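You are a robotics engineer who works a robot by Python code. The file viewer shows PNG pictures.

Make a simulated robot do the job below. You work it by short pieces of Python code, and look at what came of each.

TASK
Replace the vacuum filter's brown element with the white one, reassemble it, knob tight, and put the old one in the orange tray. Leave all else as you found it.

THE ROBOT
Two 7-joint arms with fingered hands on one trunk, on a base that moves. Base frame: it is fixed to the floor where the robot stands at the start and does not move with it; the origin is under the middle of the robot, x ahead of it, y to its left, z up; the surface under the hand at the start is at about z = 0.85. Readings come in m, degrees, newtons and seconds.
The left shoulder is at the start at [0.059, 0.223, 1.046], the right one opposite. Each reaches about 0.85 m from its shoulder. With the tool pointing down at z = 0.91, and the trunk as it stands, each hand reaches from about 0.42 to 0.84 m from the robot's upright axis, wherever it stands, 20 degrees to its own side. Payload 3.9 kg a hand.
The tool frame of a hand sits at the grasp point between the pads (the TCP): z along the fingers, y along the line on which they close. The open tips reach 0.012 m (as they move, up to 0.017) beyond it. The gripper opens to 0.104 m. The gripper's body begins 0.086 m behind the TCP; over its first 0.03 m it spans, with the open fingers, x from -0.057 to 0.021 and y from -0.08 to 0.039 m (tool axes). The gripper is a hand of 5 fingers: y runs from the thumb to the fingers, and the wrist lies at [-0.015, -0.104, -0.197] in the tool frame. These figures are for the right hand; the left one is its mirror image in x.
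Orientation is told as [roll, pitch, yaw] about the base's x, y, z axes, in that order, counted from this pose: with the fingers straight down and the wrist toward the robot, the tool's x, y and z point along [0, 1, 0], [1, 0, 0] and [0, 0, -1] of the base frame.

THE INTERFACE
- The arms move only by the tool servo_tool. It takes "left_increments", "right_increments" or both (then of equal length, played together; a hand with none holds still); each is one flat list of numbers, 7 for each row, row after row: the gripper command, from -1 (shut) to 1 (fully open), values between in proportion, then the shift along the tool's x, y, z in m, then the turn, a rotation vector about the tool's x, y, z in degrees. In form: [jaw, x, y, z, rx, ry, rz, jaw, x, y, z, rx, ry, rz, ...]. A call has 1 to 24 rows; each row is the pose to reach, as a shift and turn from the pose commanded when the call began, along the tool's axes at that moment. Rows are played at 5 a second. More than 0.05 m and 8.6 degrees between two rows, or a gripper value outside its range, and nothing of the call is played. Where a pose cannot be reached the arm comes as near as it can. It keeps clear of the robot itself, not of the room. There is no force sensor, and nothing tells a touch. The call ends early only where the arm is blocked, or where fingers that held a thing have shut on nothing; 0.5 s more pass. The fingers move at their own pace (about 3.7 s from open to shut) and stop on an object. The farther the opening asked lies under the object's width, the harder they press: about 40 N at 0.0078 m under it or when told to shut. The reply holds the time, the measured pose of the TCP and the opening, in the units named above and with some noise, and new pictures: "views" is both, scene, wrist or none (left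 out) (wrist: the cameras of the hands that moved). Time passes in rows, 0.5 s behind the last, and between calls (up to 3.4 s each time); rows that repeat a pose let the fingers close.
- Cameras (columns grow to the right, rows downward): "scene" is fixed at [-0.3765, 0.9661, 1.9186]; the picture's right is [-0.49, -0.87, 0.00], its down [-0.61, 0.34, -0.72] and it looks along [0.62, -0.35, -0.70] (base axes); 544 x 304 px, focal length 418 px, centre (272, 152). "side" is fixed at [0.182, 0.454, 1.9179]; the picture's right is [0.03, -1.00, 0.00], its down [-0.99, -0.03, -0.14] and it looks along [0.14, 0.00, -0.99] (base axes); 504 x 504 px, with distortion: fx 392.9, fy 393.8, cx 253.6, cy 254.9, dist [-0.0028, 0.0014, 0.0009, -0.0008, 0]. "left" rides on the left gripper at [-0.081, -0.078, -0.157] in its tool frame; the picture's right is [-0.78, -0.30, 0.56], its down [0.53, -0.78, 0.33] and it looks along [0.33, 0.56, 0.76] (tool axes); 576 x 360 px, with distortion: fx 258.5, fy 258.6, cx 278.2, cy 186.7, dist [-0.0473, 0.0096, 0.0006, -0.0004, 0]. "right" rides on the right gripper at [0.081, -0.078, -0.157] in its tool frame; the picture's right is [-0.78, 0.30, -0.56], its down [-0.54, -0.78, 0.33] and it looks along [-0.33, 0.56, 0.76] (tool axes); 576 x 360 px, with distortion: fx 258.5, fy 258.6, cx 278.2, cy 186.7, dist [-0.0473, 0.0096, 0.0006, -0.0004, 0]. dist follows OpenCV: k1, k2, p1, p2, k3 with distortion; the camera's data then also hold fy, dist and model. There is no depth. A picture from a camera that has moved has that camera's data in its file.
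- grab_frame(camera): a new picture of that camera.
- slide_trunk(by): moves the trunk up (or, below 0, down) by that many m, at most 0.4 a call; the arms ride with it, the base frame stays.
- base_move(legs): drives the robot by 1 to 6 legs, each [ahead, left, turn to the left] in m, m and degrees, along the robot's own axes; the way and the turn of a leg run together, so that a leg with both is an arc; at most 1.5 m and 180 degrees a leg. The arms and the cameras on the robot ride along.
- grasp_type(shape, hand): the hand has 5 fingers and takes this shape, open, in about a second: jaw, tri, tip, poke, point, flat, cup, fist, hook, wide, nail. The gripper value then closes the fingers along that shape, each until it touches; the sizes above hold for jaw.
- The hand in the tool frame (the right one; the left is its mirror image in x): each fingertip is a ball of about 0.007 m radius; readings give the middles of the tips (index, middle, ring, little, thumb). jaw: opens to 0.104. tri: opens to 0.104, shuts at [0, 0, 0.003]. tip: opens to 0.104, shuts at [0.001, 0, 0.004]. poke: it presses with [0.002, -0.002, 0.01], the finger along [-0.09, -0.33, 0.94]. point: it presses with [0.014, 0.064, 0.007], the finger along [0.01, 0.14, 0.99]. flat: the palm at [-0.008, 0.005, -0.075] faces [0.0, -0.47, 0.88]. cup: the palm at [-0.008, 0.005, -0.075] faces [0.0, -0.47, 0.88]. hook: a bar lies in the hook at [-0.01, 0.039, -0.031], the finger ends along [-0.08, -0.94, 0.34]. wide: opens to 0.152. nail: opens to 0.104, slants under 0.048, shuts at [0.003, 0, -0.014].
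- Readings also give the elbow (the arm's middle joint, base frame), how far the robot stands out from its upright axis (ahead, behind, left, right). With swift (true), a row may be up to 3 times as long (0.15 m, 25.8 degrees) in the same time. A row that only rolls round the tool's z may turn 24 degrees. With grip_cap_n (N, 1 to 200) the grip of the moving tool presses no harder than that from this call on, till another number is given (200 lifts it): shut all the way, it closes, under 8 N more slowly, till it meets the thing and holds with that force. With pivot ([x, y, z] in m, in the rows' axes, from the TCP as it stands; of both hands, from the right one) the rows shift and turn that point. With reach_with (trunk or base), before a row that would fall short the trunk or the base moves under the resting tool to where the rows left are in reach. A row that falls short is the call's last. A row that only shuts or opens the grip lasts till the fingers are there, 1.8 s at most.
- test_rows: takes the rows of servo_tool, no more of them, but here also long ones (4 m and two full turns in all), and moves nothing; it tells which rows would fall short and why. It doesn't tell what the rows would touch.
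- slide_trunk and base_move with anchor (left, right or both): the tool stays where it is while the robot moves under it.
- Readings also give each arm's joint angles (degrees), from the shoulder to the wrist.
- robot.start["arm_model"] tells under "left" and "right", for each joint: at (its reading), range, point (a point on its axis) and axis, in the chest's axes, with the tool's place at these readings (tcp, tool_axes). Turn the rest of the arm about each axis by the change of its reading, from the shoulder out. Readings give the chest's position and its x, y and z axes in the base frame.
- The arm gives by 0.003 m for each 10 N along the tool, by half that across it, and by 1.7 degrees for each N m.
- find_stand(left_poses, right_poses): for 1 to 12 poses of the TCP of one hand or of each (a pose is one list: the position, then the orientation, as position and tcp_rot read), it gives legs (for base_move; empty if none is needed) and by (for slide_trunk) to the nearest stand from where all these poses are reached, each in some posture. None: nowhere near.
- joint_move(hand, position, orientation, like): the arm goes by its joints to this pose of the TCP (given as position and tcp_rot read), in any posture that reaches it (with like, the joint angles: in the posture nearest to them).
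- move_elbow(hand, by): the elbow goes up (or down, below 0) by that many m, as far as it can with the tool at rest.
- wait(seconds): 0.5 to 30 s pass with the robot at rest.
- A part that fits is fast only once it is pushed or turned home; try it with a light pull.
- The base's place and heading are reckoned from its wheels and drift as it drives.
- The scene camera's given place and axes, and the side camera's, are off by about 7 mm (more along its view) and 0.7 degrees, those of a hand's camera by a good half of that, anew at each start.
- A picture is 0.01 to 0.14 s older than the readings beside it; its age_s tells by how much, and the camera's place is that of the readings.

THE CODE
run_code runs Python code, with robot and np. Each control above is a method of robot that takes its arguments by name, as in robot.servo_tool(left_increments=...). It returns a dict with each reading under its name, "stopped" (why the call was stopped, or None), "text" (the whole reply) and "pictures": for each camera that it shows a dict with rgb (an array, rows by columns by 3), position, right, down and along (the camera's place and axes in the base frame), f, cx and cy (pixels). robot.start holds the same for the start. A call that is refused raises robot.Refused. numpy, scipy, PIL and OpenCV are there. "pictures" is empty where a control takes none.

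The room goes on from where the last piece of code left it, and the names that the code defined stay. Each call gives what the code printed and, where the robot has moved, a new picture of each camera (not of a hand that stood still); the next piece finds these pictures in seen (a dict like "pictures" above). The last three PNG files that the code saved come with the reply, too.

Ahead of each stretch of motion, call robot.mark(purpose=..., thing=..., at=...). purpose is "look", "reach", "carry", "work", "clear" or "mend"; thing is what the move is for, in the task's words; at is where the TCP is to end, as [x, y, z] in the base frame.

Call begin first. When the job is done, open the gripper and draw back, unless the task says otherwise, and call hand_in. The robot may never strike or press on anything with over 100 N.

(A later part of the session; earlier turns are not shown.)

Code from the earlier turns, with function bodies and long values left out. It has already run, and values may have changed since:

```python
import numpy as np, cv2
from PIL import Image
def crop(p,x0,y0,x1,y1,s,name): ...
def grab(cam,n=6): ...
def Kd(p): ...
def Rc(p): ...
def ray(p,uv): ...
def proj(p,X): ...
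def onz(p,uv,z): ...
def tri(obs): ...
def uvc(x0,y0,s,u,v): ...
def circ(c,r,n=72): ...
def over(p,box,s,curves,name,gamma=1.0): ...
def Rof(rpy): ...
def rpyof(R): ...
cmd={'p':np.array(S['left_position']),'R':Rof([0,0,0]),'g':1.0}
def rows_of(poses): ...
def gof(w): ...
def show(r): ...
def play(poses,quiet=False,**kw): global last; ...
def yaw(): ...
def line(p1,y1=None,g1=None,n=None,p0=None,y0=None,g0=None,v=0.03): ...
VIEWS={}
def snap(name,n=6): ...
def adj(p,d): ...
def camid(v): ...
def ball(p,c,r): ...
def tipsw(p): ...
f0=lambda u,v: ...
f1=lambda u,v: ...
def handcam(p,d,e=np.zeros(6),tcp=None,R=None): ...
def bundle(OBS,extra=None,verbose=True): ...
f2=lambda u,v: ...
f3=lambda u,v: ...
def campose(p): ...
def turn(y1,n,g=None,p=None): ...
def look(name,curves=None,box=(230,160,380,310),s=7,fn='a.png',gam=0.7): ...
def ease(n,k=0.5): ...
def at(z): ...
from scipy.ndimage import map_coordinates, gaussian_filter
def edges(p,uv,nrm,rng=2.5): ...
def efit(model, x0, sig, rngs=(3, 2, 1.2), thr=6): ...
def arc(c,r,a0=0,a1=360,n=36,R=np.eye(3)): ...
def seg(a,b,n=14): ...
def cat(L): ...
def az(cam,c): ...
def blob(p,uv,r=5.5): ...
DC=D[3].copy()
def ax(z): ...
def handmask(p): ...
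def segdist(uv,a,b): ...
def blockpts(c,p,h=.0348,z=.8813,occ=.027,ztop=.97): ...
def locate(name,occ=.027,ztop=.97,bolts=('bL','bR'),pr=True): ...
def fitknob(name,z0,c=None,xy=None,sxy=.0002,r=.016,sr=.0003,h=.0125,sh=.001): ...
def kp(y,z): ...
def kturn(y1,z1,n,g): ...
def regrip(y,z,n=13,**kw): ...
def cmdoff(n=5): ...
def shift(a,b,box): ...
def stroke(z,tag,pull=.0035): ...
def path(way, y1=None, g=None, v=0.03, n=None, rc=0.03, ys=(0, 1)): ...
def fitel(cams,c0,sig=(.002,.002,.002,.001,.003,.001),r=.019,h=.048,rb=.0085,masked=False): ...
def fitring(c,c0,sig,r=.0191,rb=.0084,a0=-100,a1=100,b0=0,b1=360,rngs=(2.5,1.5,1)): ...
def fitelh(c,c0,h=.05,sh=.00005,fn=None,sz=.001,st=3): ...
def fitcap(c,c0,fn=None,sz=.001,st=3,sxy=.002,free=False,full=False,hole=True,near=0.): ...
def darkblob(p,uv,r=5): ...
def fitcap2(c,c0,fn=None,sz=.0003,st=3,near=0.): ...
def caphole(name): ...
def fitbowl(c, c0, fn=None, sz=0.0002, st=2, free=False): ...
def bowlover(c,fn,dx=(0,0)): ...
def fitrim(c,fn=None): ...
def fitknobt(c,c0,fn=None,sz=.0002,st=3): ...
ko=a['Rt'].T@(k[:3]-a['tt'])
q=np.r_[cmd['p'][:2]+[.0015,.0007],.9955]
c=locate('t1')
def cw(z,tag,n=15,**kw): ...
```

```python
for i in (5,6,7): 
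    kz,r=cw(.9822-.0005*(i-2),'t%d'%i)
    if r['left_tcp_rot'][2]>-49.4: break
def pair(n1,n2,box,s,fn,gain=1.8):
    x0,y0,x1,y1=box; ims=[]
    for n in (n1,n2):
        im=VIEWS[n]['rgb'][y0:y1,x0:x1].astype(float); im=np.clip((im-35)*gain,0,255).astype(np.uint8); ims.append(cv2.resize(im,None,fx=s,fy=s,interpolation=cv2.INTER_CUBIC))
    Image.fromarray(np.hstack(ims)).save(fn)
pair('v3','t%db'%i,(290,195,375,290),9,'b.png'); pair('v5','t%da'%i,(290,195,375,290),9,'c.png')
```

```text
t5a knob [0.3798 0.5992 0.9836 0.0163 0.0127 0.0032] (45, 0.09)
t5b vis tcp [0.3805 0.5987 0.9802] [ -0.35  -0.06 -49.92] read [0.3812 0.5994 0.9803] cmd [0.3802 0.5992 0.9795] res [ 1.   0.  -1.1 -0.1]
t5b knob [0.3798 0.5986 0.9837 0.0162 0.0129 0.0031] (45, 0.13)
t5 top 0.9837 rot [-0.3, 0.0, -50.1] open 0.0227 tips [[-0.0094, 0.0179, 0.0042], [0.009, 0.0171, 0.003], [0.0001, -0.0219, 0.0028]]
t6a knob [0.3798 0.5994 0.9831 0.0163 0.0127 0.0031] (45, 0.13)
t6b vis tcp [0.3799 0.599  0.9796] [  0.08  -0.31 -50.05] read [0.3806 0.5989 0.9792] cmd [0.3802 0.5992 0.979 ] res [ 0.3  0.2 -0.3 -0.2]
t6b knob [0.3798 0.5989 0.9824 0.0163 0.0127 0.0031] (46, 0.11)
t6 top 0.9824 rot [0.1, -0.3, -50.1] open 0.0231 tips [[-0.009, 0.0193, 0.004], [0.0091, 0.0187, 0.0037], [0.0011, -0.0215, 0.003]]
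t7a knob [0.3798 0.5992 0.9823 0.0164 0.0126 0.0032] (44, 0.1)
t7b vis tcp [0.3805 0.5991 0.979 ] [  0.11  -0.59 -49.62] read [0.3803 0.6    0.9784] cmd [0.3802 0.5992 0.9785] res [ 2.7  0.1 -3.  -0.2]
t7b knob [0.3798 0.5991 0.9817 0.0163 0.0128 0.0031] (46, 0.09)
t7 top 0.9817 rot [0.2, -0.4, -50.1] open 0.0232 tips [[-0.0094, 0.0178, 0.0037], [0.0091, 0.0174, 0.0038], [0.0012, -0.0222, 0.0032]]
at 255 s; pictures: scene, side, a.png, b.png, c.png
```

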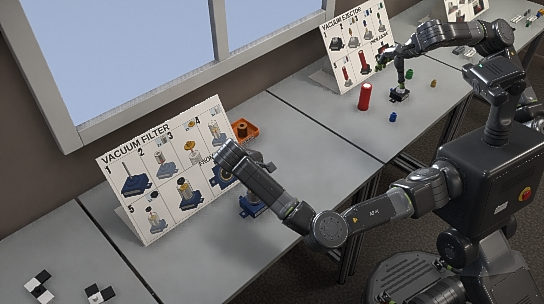

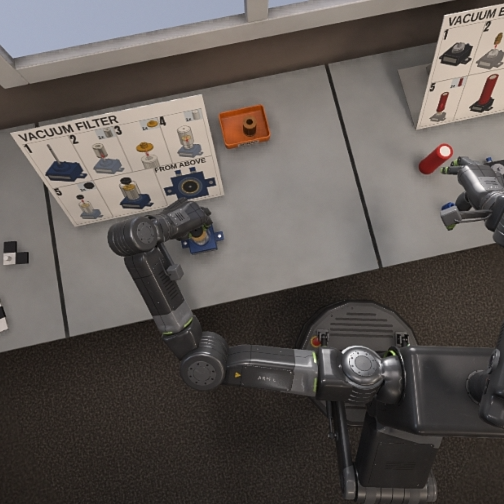

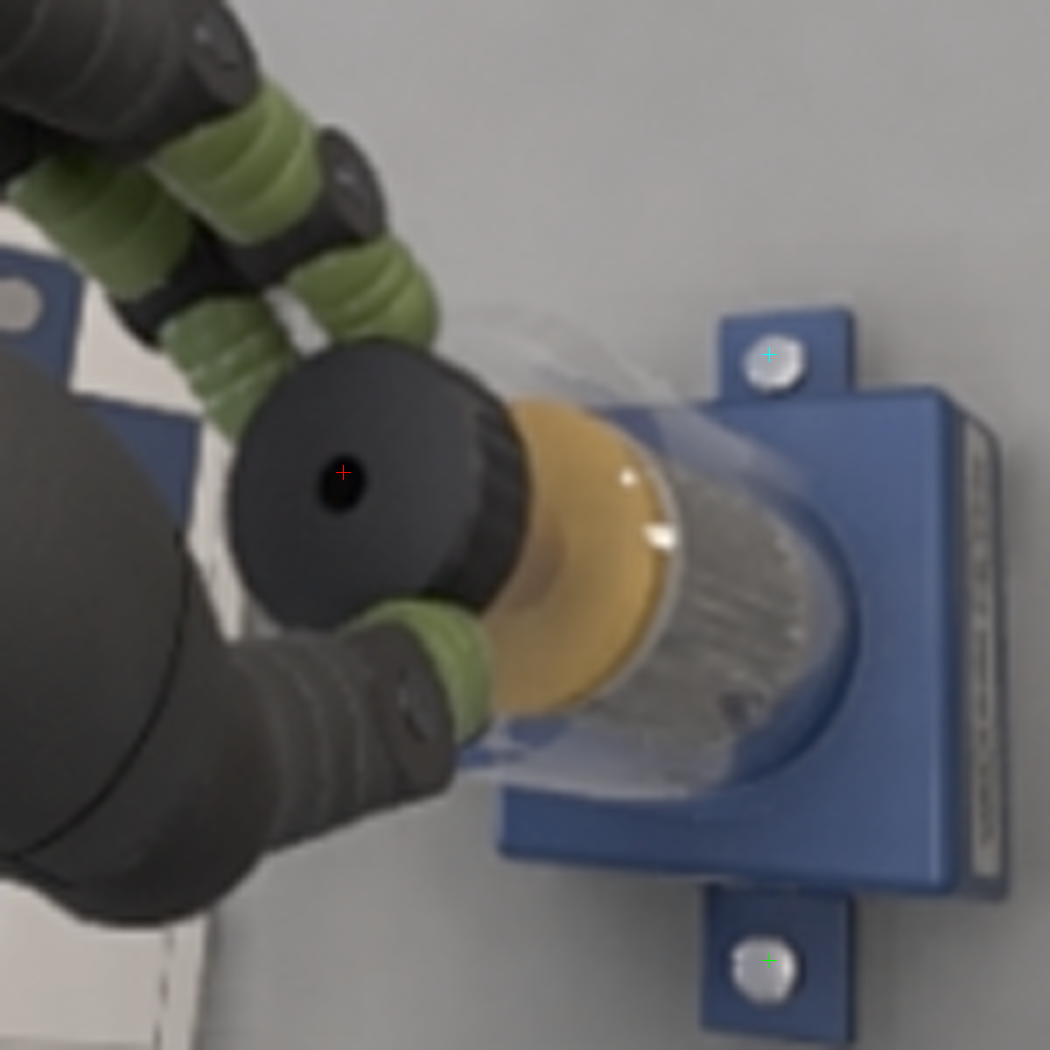

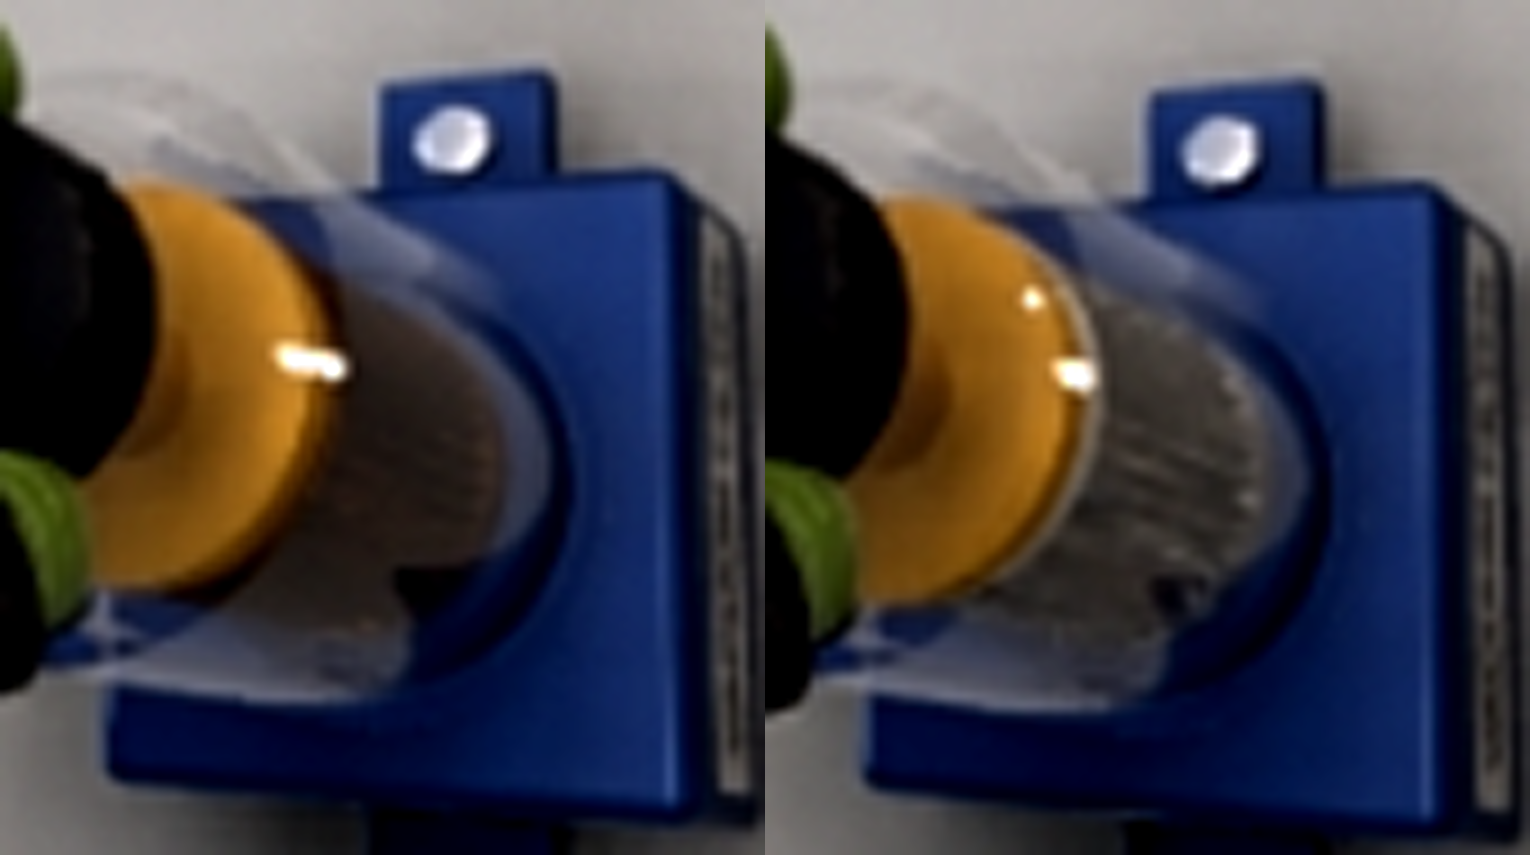

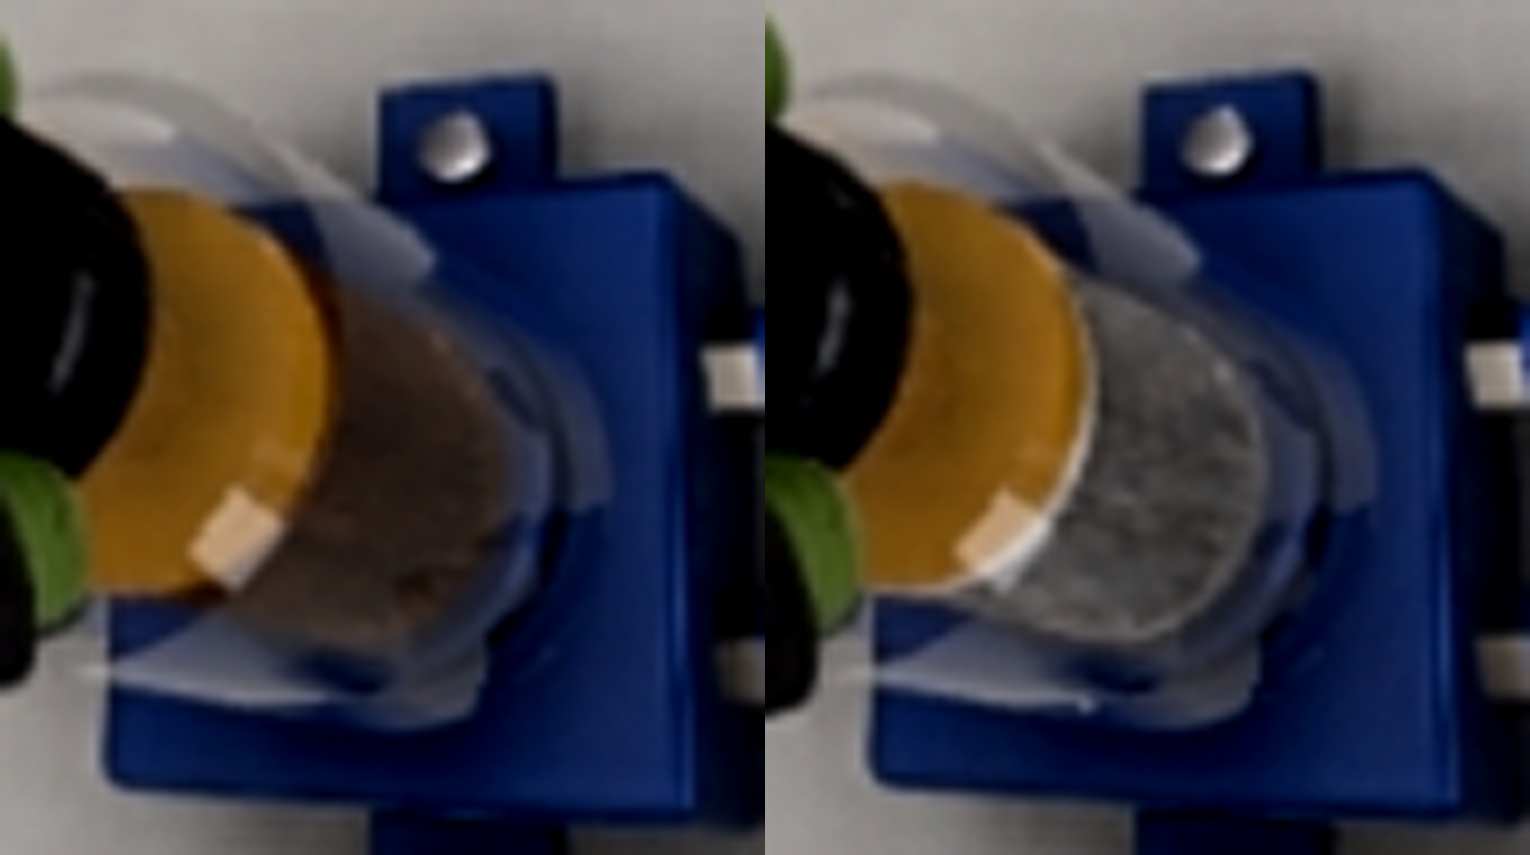

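```python
kz,r=cw(.9793,'t8',n=17,grip_cap_n=30); show(r)
pair('t8a','t8b',(235,170,320,280),8,'b.png',1.5)
```

```text
t8a knob [0.3798 0.599  0.9822 0.0162 0.0128 0.0031] (44, 0.11)
t8b vis tcp [0.3808 0.5994 0.978 ] [ -0.06  -0.16 -50.11] read [0.3821 0.5995 0.9778] cmd [0.3802 0.5992 0.9781] res [ 1.1  0.2 -1.2 -0.2]
t8b knob [0.3798 0.599  0.9813 0.0162 0.0128 0.0031] (45, 0.13)
t8 top 0.9813 rot [0.0, -0.1, -50.3] open 0.0209 tips [[-0.0084, 0.0191, 0.0041], [0.0091, 0.0174, 0.0038], [0.0016, -0.0207, 0.0035]]
stopped None t 264.5 pos [0.3821, 0.5995, 0.9778] rot [0.0, -0.1, -50.3] open 0.0209
  cmd [0.3802 0.5992 0.9781] [  0.   0. -50.] err mm [ 1.9438  0.2664 -0.3   ]
  tips [[-0.0084, 0.0191, 0.0041], [0.0091, 0.0174, 0.0038], [0.0242, -0.004, -0.0657], [0.0372, -0.0049, -0.0696], [0.0016, -0.0207, 0.0035]] 
  q [66.4, 87.9, -26.0, 66.3, 112.5, -103.3, -63.0] elbow [0.0874, 0.5529, 1.0451]
at 265 s; pictures: scene, side, a.png, b.png
```

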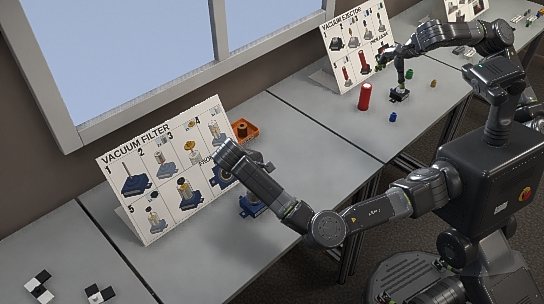

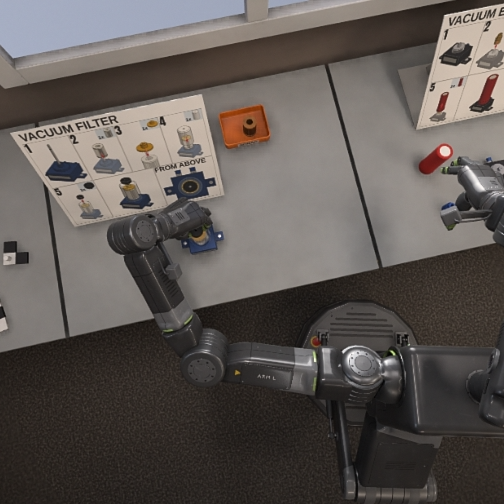

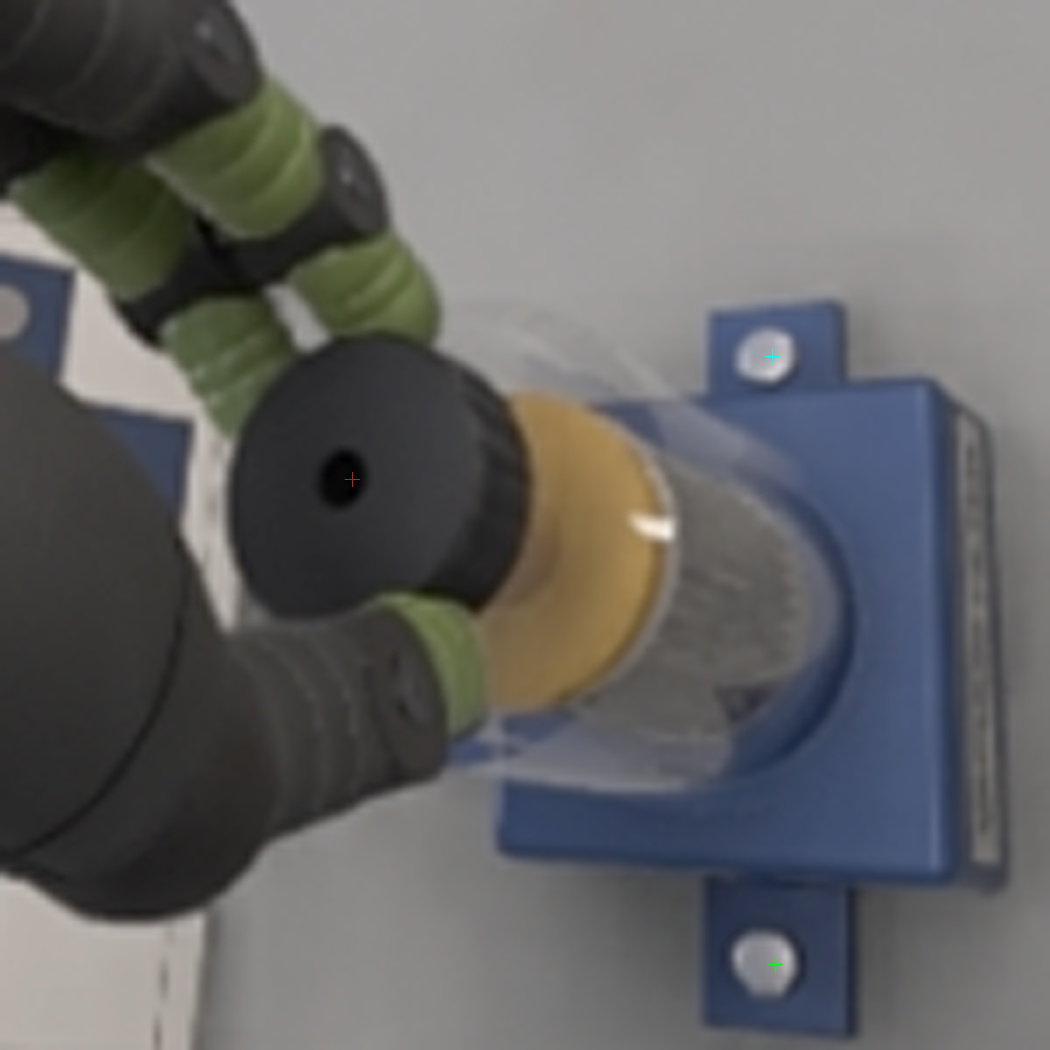

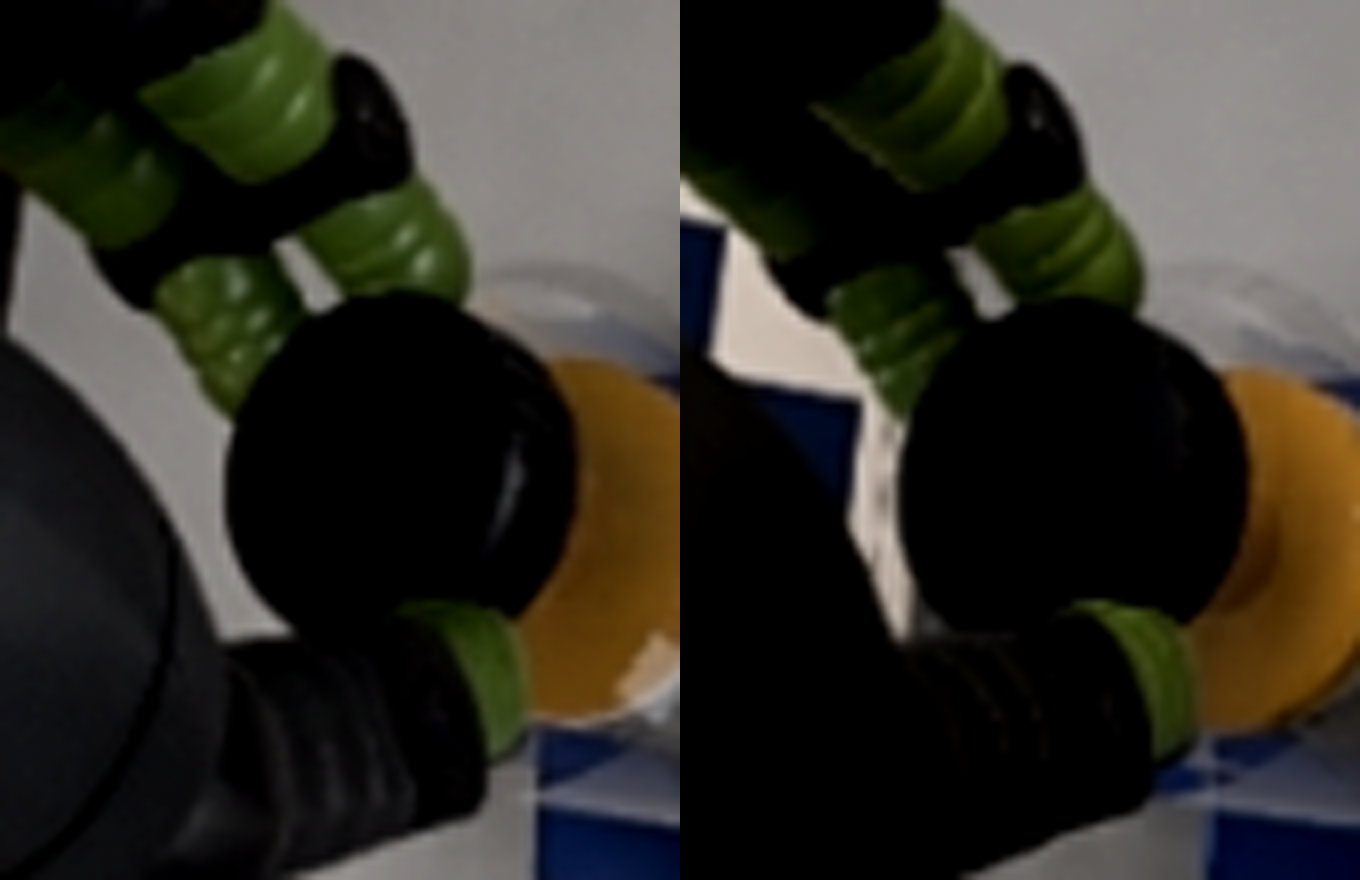

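```python
regrip(130,.9788); snap('u0'); locate('u0'); fitknob('u0',.9815)
r=play(kturn(70,.9783,9,-1)); snap('u1')
def pairk(ns,fn,box=(235,170,320,280),s=7):
    x0,y0,x1,y1=box
    Image.fromarray(np.hstack([cv2.resize((255*(VIEWS[n]['rgb'][y0:y1,x0:x1]/255.)**.5).astype(np.uint8),None,fx=s,fy=s,interpolation=cv2.INTER_CUBIC) for n in ns])).save(fn)
pairk(['u0','u1'],'a.png',s=8)
```

```text
stopped None t 270.3 pos [0.3793, 0.598, 0.9787] rot [0.1, -0.2, 129.9] open 0.0228
  cmd [0.3794 0.5986 0.9788] [  0.   0. 130.] err mm [-0.0901 -0.5908 -0.1   ]
  tips [[-0.0101, 0.0191, 0.0037], [0.0093, 0.0188, 0.0041], [0.025, -0.0079, -0.0599], [0.0357, -0.0078, -0.0664], [-0.0005, -0.0201, 0.0016]] 
  q [-6.7, 135.4, -6.1, 86.3, 107.1, -93.3, 126.8] elbow [0.1448, 0.456, 1.2599]
u0 vis tcp [0.3791 0.5977 0.978 ] [  0.09  -0.23 130.01] read [0.3793 0.598  0.9787] cmd [0.3794 0.5986 0.9788] res [-0.7  0.3  0.6 -0.2]
u0 knob [0.3798 0.5991 0.9814 0.0163 0.0126 0.0031] (44, 0.11)
stopped None t 272.5 pos [0.3773, 0.5999, 0.9778] rot [0.2, 0.2, 70.1] open 0.0211
  cmd [0.3793 0.5991 0.9783] [ 0.  0. 70.] err mm [-2.0033  0.8168 -0.5   ]
  tips [[-0.0089, 0.0198, 0.0033], [0.0081, 0.0171, 0.0037], [0.0247, -0.0048, -0.0669], [0.0364, -0.0059, -0.0703], [-0.0042, -0.0215, 0.0031]] 
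  q [25.2, 125.9, -21.4, 105.9, 85.5, -69.7, 81.6] elbow [0.0325, 0.4927, 1.2262]
at 272 s; pictures: scene, left, side, a.png
```

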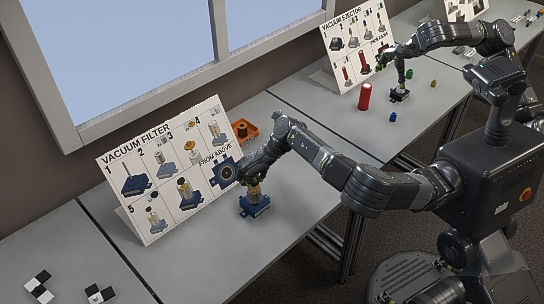

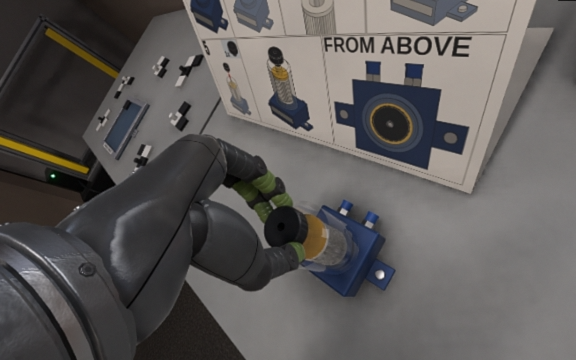

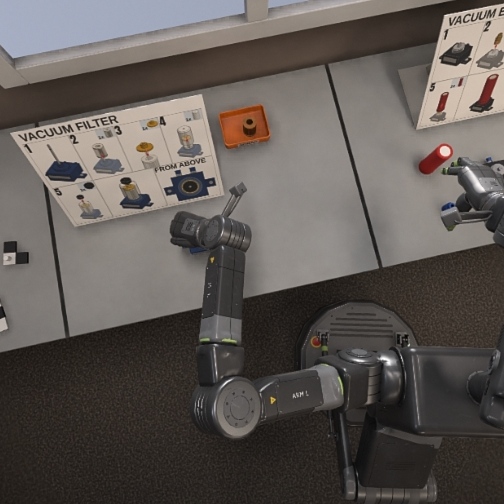

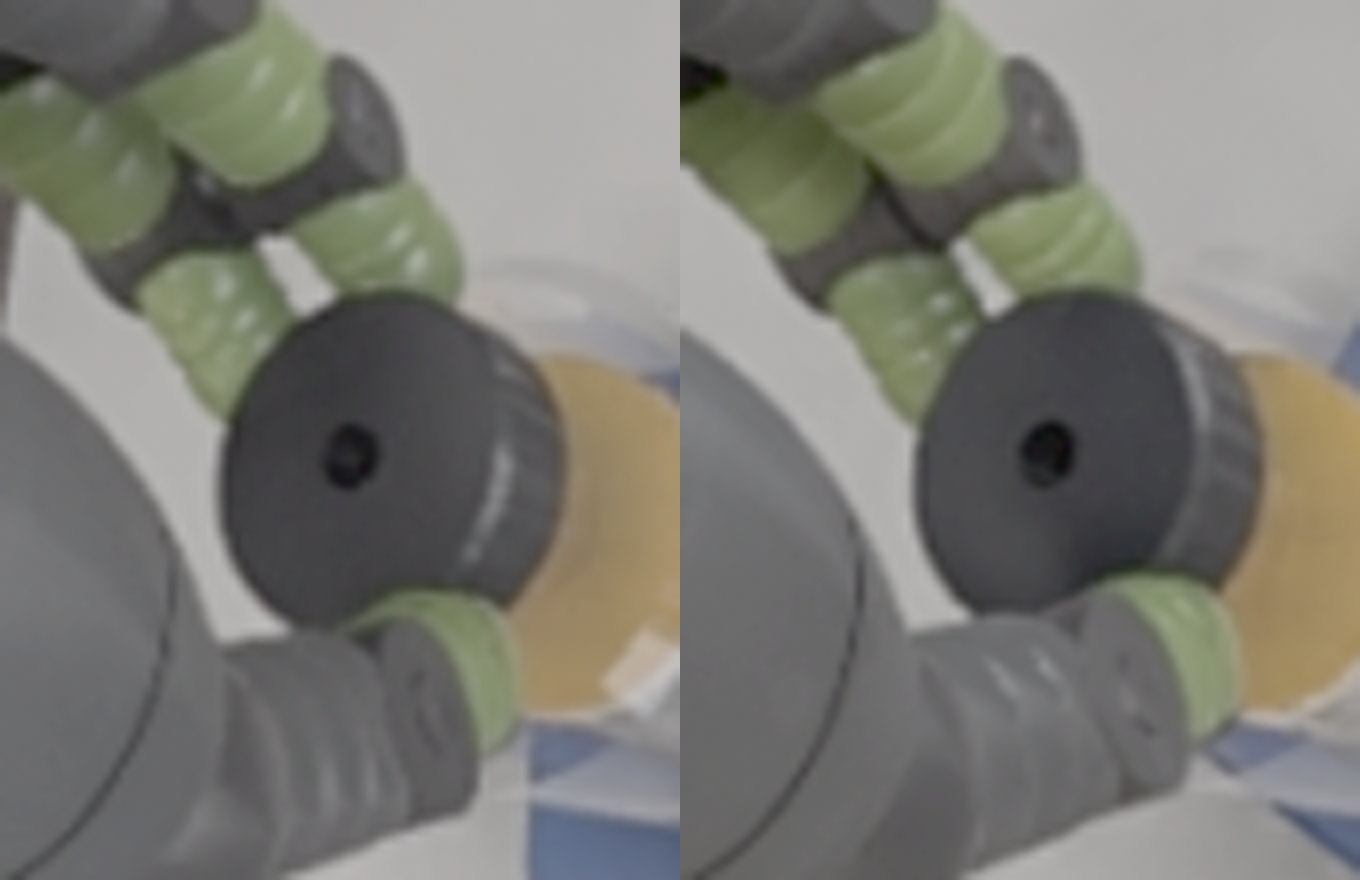

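```python
r=play(kturn(40,.9783,6,-1)); snap('u2'); locate('u2',bolts=('bR',)); fitknob('u2',.9815)
locate('v4',bolts=('bR',)); fitknob('v4',.9815)
pairk(['u1','u2'],'a.png',s=8)
```

```text
stopped None t 274.1 pos [0.3789, 0.6016, 0.9781] rot [0.4, -0.1, 40.3] open 0.0211
  cmd [0.3795 0.5993 0.9783] [ 0.  0. 40.] err mm [-0.5517  2.3048 -0.2   ]
  tips [[-0.0089, 0.0198, 0.0033], [0.0088, 0.0177, 0.0027], [0.0247, -0.0041, -0.0664], [0.0364, -0.0059, -0.0703], [-0.0048, -0.021, 0.0016]] 
  q [42.1, 122.0, -33.1, 105.6, 90.4, -57.9, 45.9] elbow [-0.0118, 0.5078, 1.1898]
u2 vis tcp [0.3776 0.6017 0.978 ] [ 0.42 -0.08 40.29] read [0.3789 0.6016 0.9781] cmd [0.3795 0.5993 0.9783] res [-0.   0.1]
u2 knob [0.3805 0.5989 0.9817 0.0164 0.0122 0.003 ] (42, 0.13)
v4 vis tcp [0.3788 0.6006 0.9789] [ 0.11  0.   40.2 ] read [0.3792 0.6005 0.9789] cmd [0.38   0.5996 0.9797] res [-0.  0.]
v4 knob [0.3801 0.5989 0.9817 0.0163 0.0127 0.0028] (44, 0.13)
at 274 s; pictures: scene, left, side, a.png
```

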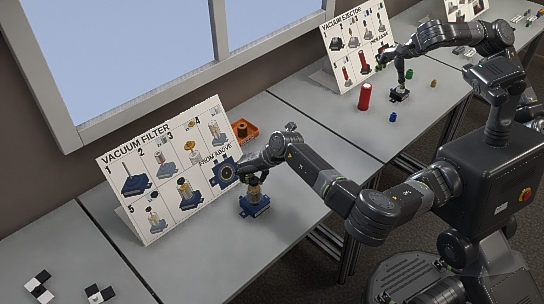

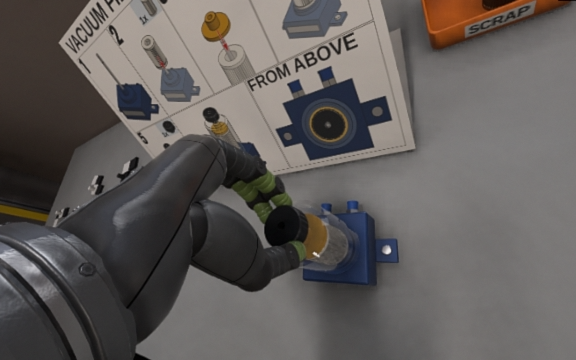

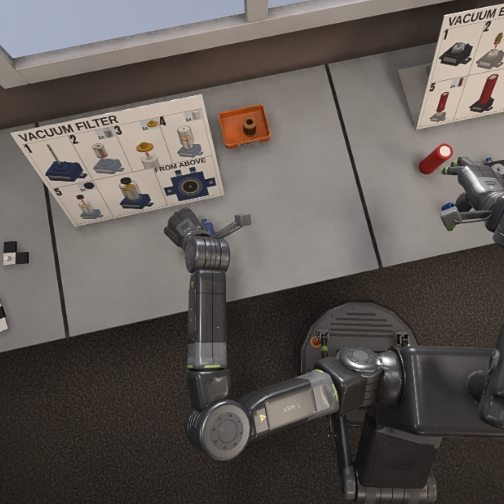

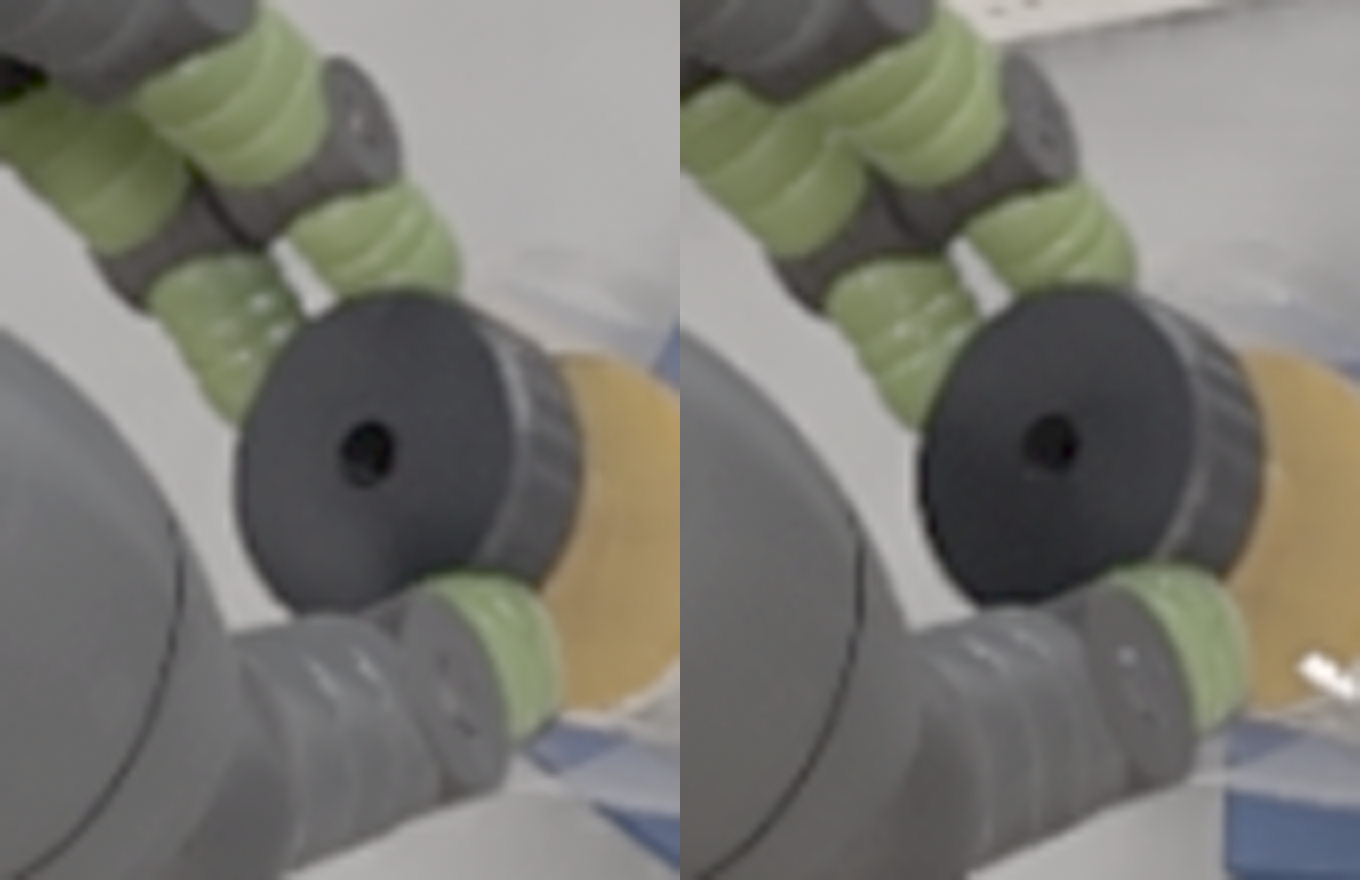

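```python
def knurl(name,z=None):
    p=VIEWS[name]; c=p.get('cam') or handcam(p,DC)
    import io,contextlib
    with contextlib.redirect_stdout(io.StringIO()):
        u=darkblob(p,(281,226.5),5); z=c['tt'][2]+.0035 if z is None else z; h=onz(c,u,z); k,_=fitknobt(c,h,sz=.00003,st=.01)
    y=rpyof(c['Rt'])[2]; th=np.arange(205,300,.5)   # azimuth relative to the hand
    g=p['rgb'].astype(float).mean(2); rows=[]
    for dz in np.arange(.003,.0101,.0005):
        A_=np.radians(th+y); Pn=k[:3]+np.c_[.016*np.cos(A_),.016*np.sin(A_),-dz+0*A_]; uv=proj(c,Pn)
        rows.append(map_coordinates(g,[uv[:,1],uv[:,0]],order=3))
    rows=np.array(rows); pr=rows.mean(0); pr=pr-gaussian_filter(pr,14)
    return th,pr,rows,y
names=['v4','k1','k2','k3','n1','u0','u1','u2']; ims=[]
for n in names:
    th,pr,rows,y=knurl(n); w=np.hanning(len(th)); Ns=np.arange(14,50); F=np.array([(pr*w*np.exp(-1j*np.radians(th)*N)).sum() for N in Ns])
    print(n,round(y,1),'N',Ns[np.argmax(abs(F))],round(abs(F).max(),1))
    rr=rows-gaussian_filter(rows,(0,14)); ims.append(np.clip(128+rr*14,0,255)); ims.append(np.zeros((2,len(th))))
Image.fromarray(cv2.resize(np.vstack(ims).astype(np.uint8),None,fx=6,fy=6,interpolation=cv2.INTER_CUBIC)).save('a.png')
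```

```text
v4 40.2 N 21 157.7
k1 70.2 N 22 154.1
k2 20.1 N 22 123.2
k3 20.2 N 21 112.4
n1 30.1 N 23 156.9
u0 130.0 N 28 86.4
u1 70.1 N 22 147.7
u2 40.3 N 21 177.8
at 274 s; pictures: a.png
```

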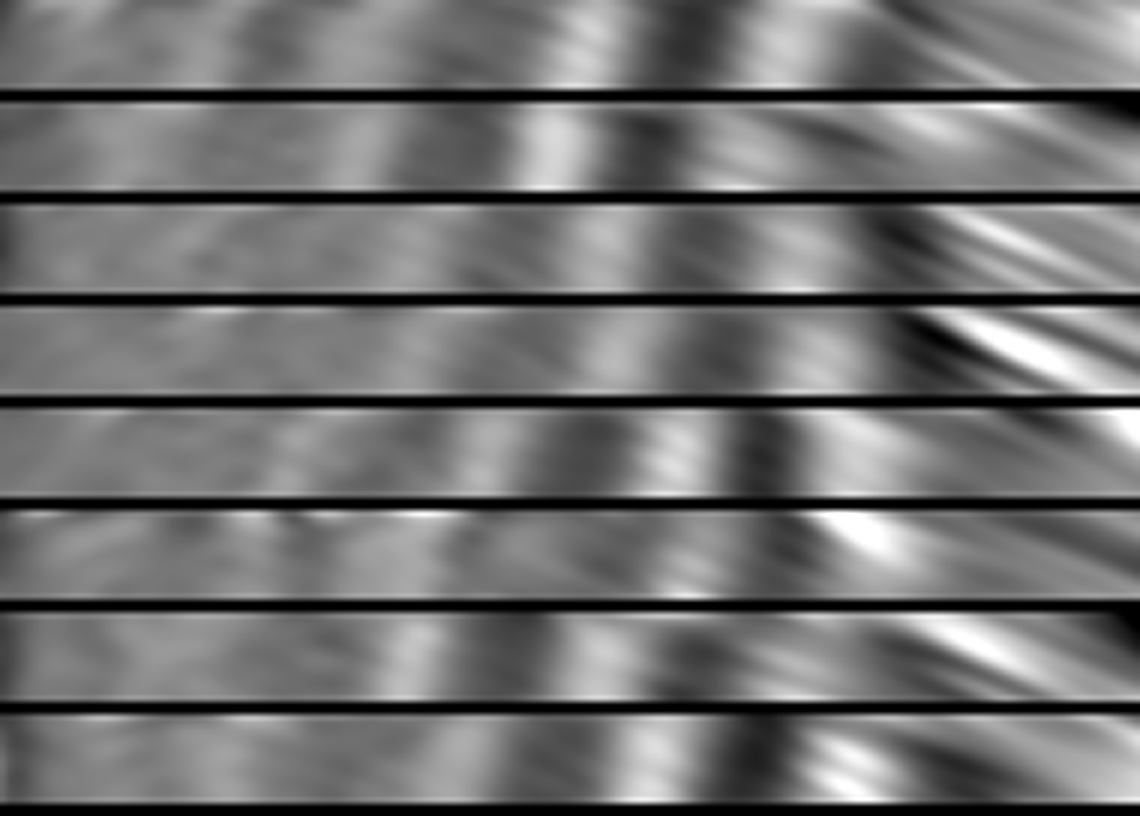

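```python
def knurls(names,fn):
    ims=[]
    for n in names:
        th,pr,rows,y=knurl(n); m=(th>228)&(th<282); w=np.hanning(m.sum()); F=(pr[m]*w*np.exp(-1j*np.radians(th[m]-255)*22.3)).sum()
        print(n,'yaw',round(y,1),'rib at',round(255-np.degrees(np.angle(F))/22.3,1),'amp',round(abs(F)))
        rr=rows-gaussian_filter(rows,(0,14)); ims.append(np.clip(128+rr*14,0,255)); ims.append(np.zeros((2,len(th))))
    Image.fromarray(cv2.resize(np.vstack(ims).astype(np.uint8),None,fx=6,fy=6,interpolation=cv2.INTER_CUBIC)).save(fn)
r=play(kturn(16,.9783,5,-1)); snap('u3'); locate('u3',bolts=('bR',)); fitknob('u3',.9815)
pairk(['u2','u3'],'b.png',s=8); knurls(['k1','k2','k3','n1','u1','u2','u3'],'a.png')
```

```text
stopped None t 275.7 pos [0.3802, 0.602, 0.9781] rot [0.3, -0.2, 16.9] open 0.021
  cmd [0.3796 0.5994 0.9783] [ 0.  0. 16.] err mm [ 0.5647  2.6072 -0.2   ]
  tips [[-0.0089, 0.0198, 0.0033], [0.0103, 0.0172, 0.0031], [0.0247, -0.0041, -0.0664], [0.0364, -0.0059, -0.0703], [-0.0038, -0.02, 0.0015]] 
  q [53.1, 117.1, -39.3, 99.7, 103.3, -56.7, 10.8] elbow [-0.0238, 0.5222, 1.155]
u3 vis tcp [0.3789 0.6017 0.9777] [ 0.31 -0.17 16.89] read [0.3802 0.602  0.9781] cmd [0.3796 0.5994 0.9783] res [0.  0.1]
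u3 knob [0.3803 0.5989 0.9816 0.0163 0.0124 0.0032] (42, 0.11)
k1 yaw 70.2 rib at 250.8 amp 110
k2 yaw 20.1 rib at 254.9 amp 80
k3 yaw 20.2 rib at 256.3 amp 70
n1 yaw 30.1 rib at 260.9 amp 106
u1 yaw 70.1 rib at 255.1 amp 99
u2 yaw 40.3 rib at 259.0 amp 118
u3 yaw 16.9 rib at 248.1 amp 92
at 276 s; pictures: scene, left, side, b.png, a.png
```

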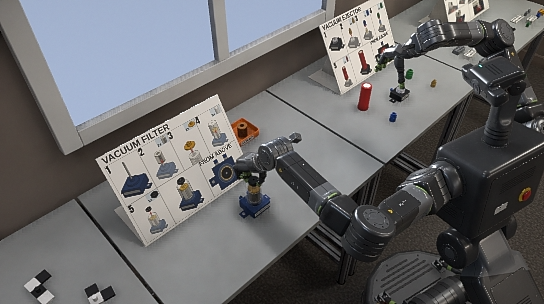

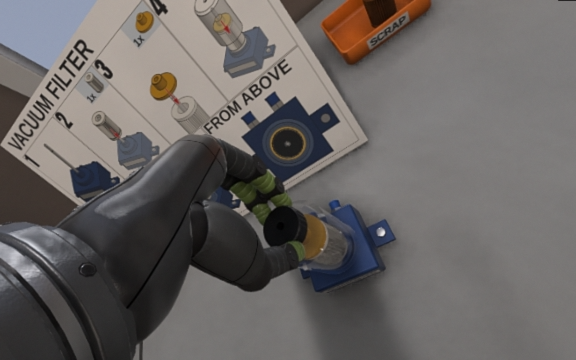

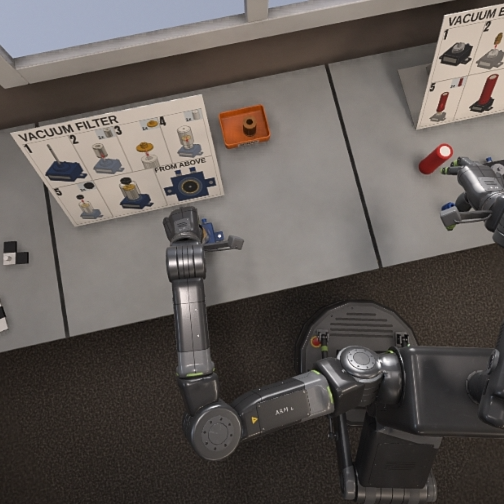

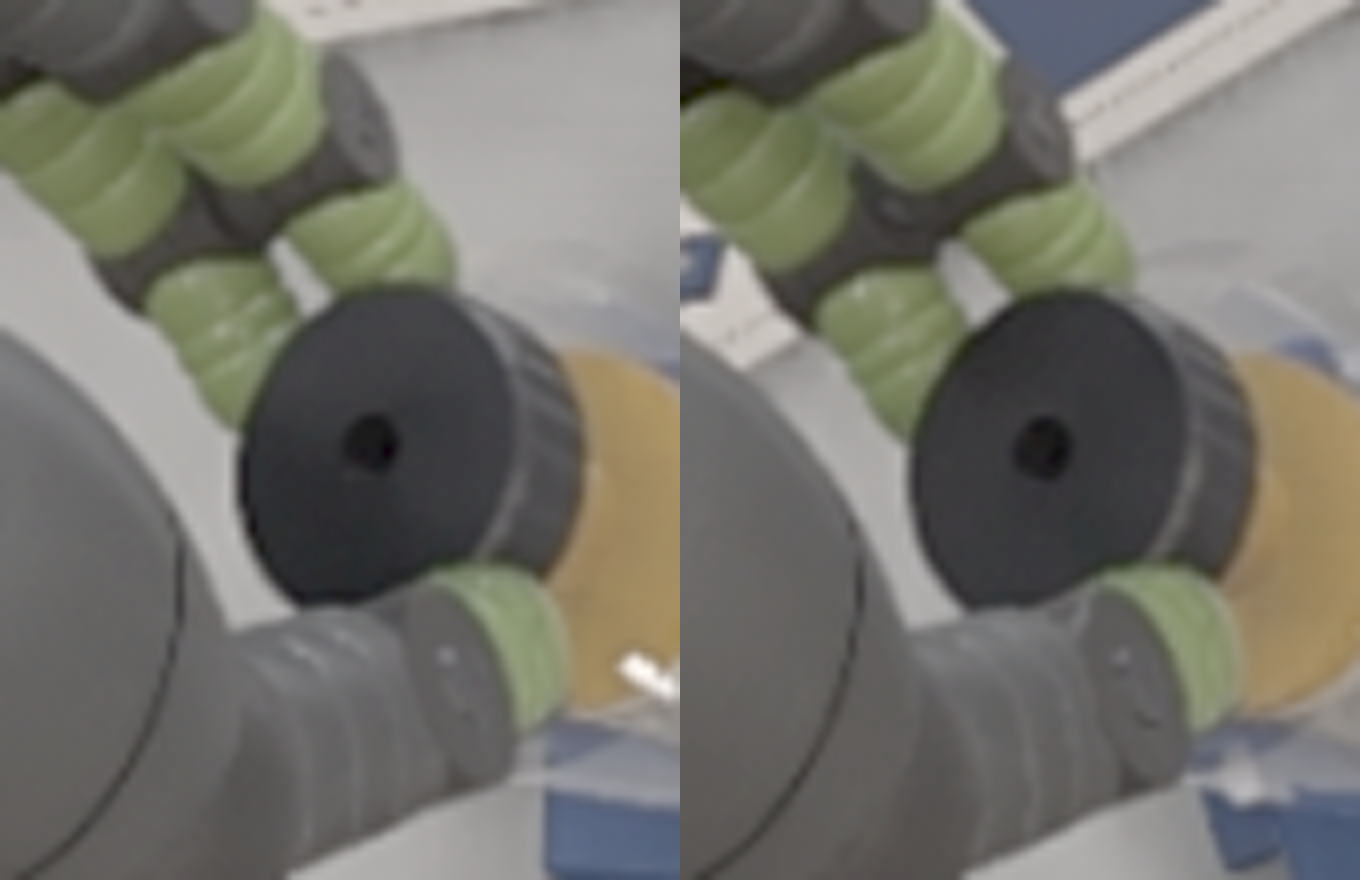

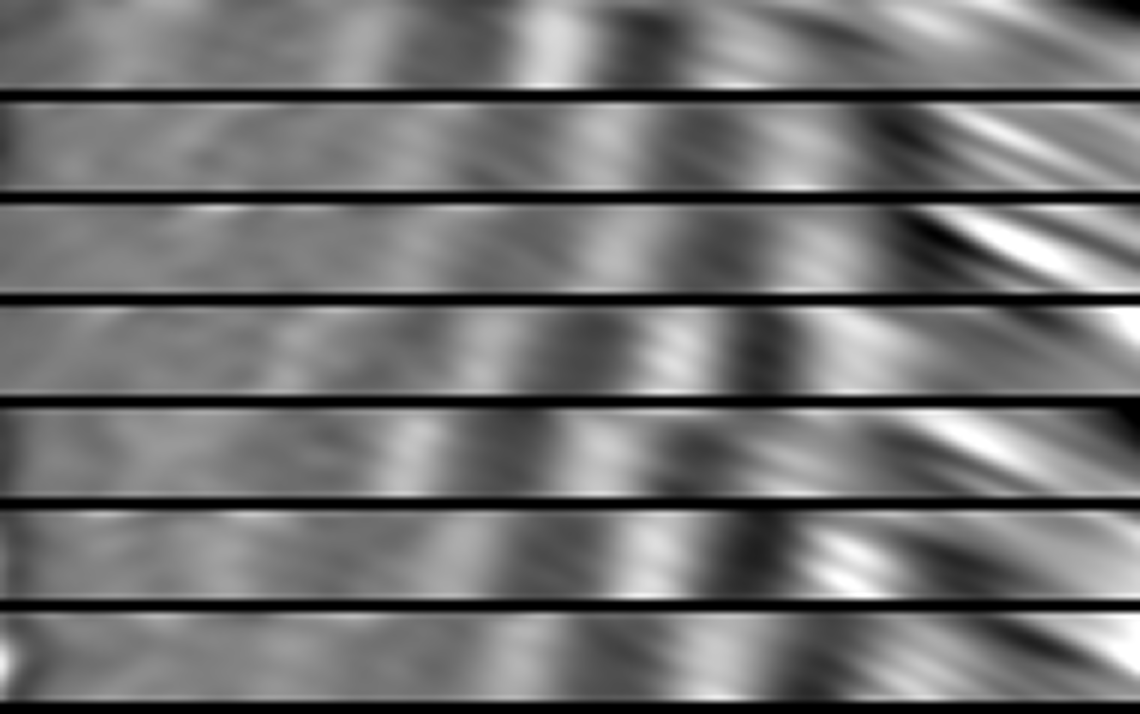

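```python
r=play(kturn(8,.9783,3,-1)); snap('u4'); locate('u4',bolts=('bR',)); fitknob('u4',.9815)
pairk(['u3','u4'],'b.png',s=8); knurls(['u1','u2','u3','u4'],'a.png')
```

```text
stopped None t 276.8 pos [0.3804, 0.6019, 0.9781] rot [0.3, -0.3, 9.2] open 0.021
  cmd [0.3797 0.5994 0.9783] [0. 0. 8.] err mm [ 0.6965  2.4927 -0.2   ]
  tips [[-0.0089, 0.0198, 0.0033], [0.0106, 0.0169, 0.0036], [0.0247, -0.0041, -0.0664], [0.0364, -0.0059, -0.0703], [-0.0036, -0.0205, 0.0026]] 
  q [56.5, 115.1, -40.9, 97.0, 107.9, -58.4, -0.5] elbow [-0.0219, 0.5244, 1.138]
u4 vis tcp [0.3792 0.601  0.9776] [ 0.29 -0.27  9.19] read [0.3804 0.6019 0.9781] cmd [0.3797 0.5994 0.9783] res [0.1 0.1]
u4 knob [0.3807 0.5989 0.9803 0.0164 0.0126 0.0031] (42, 0.11)
u1 yaw 70.1 rib at 255.1 amp 99
u2 yaw 40.3 rib at 259.0 amp 118
u3 yaw 16.9 rib at 248.1 amp 92
u4 yaw 9.2 rib at 249.0 amp 79
at 277 s; pictures: scene, left, side, b.png, a.png
```

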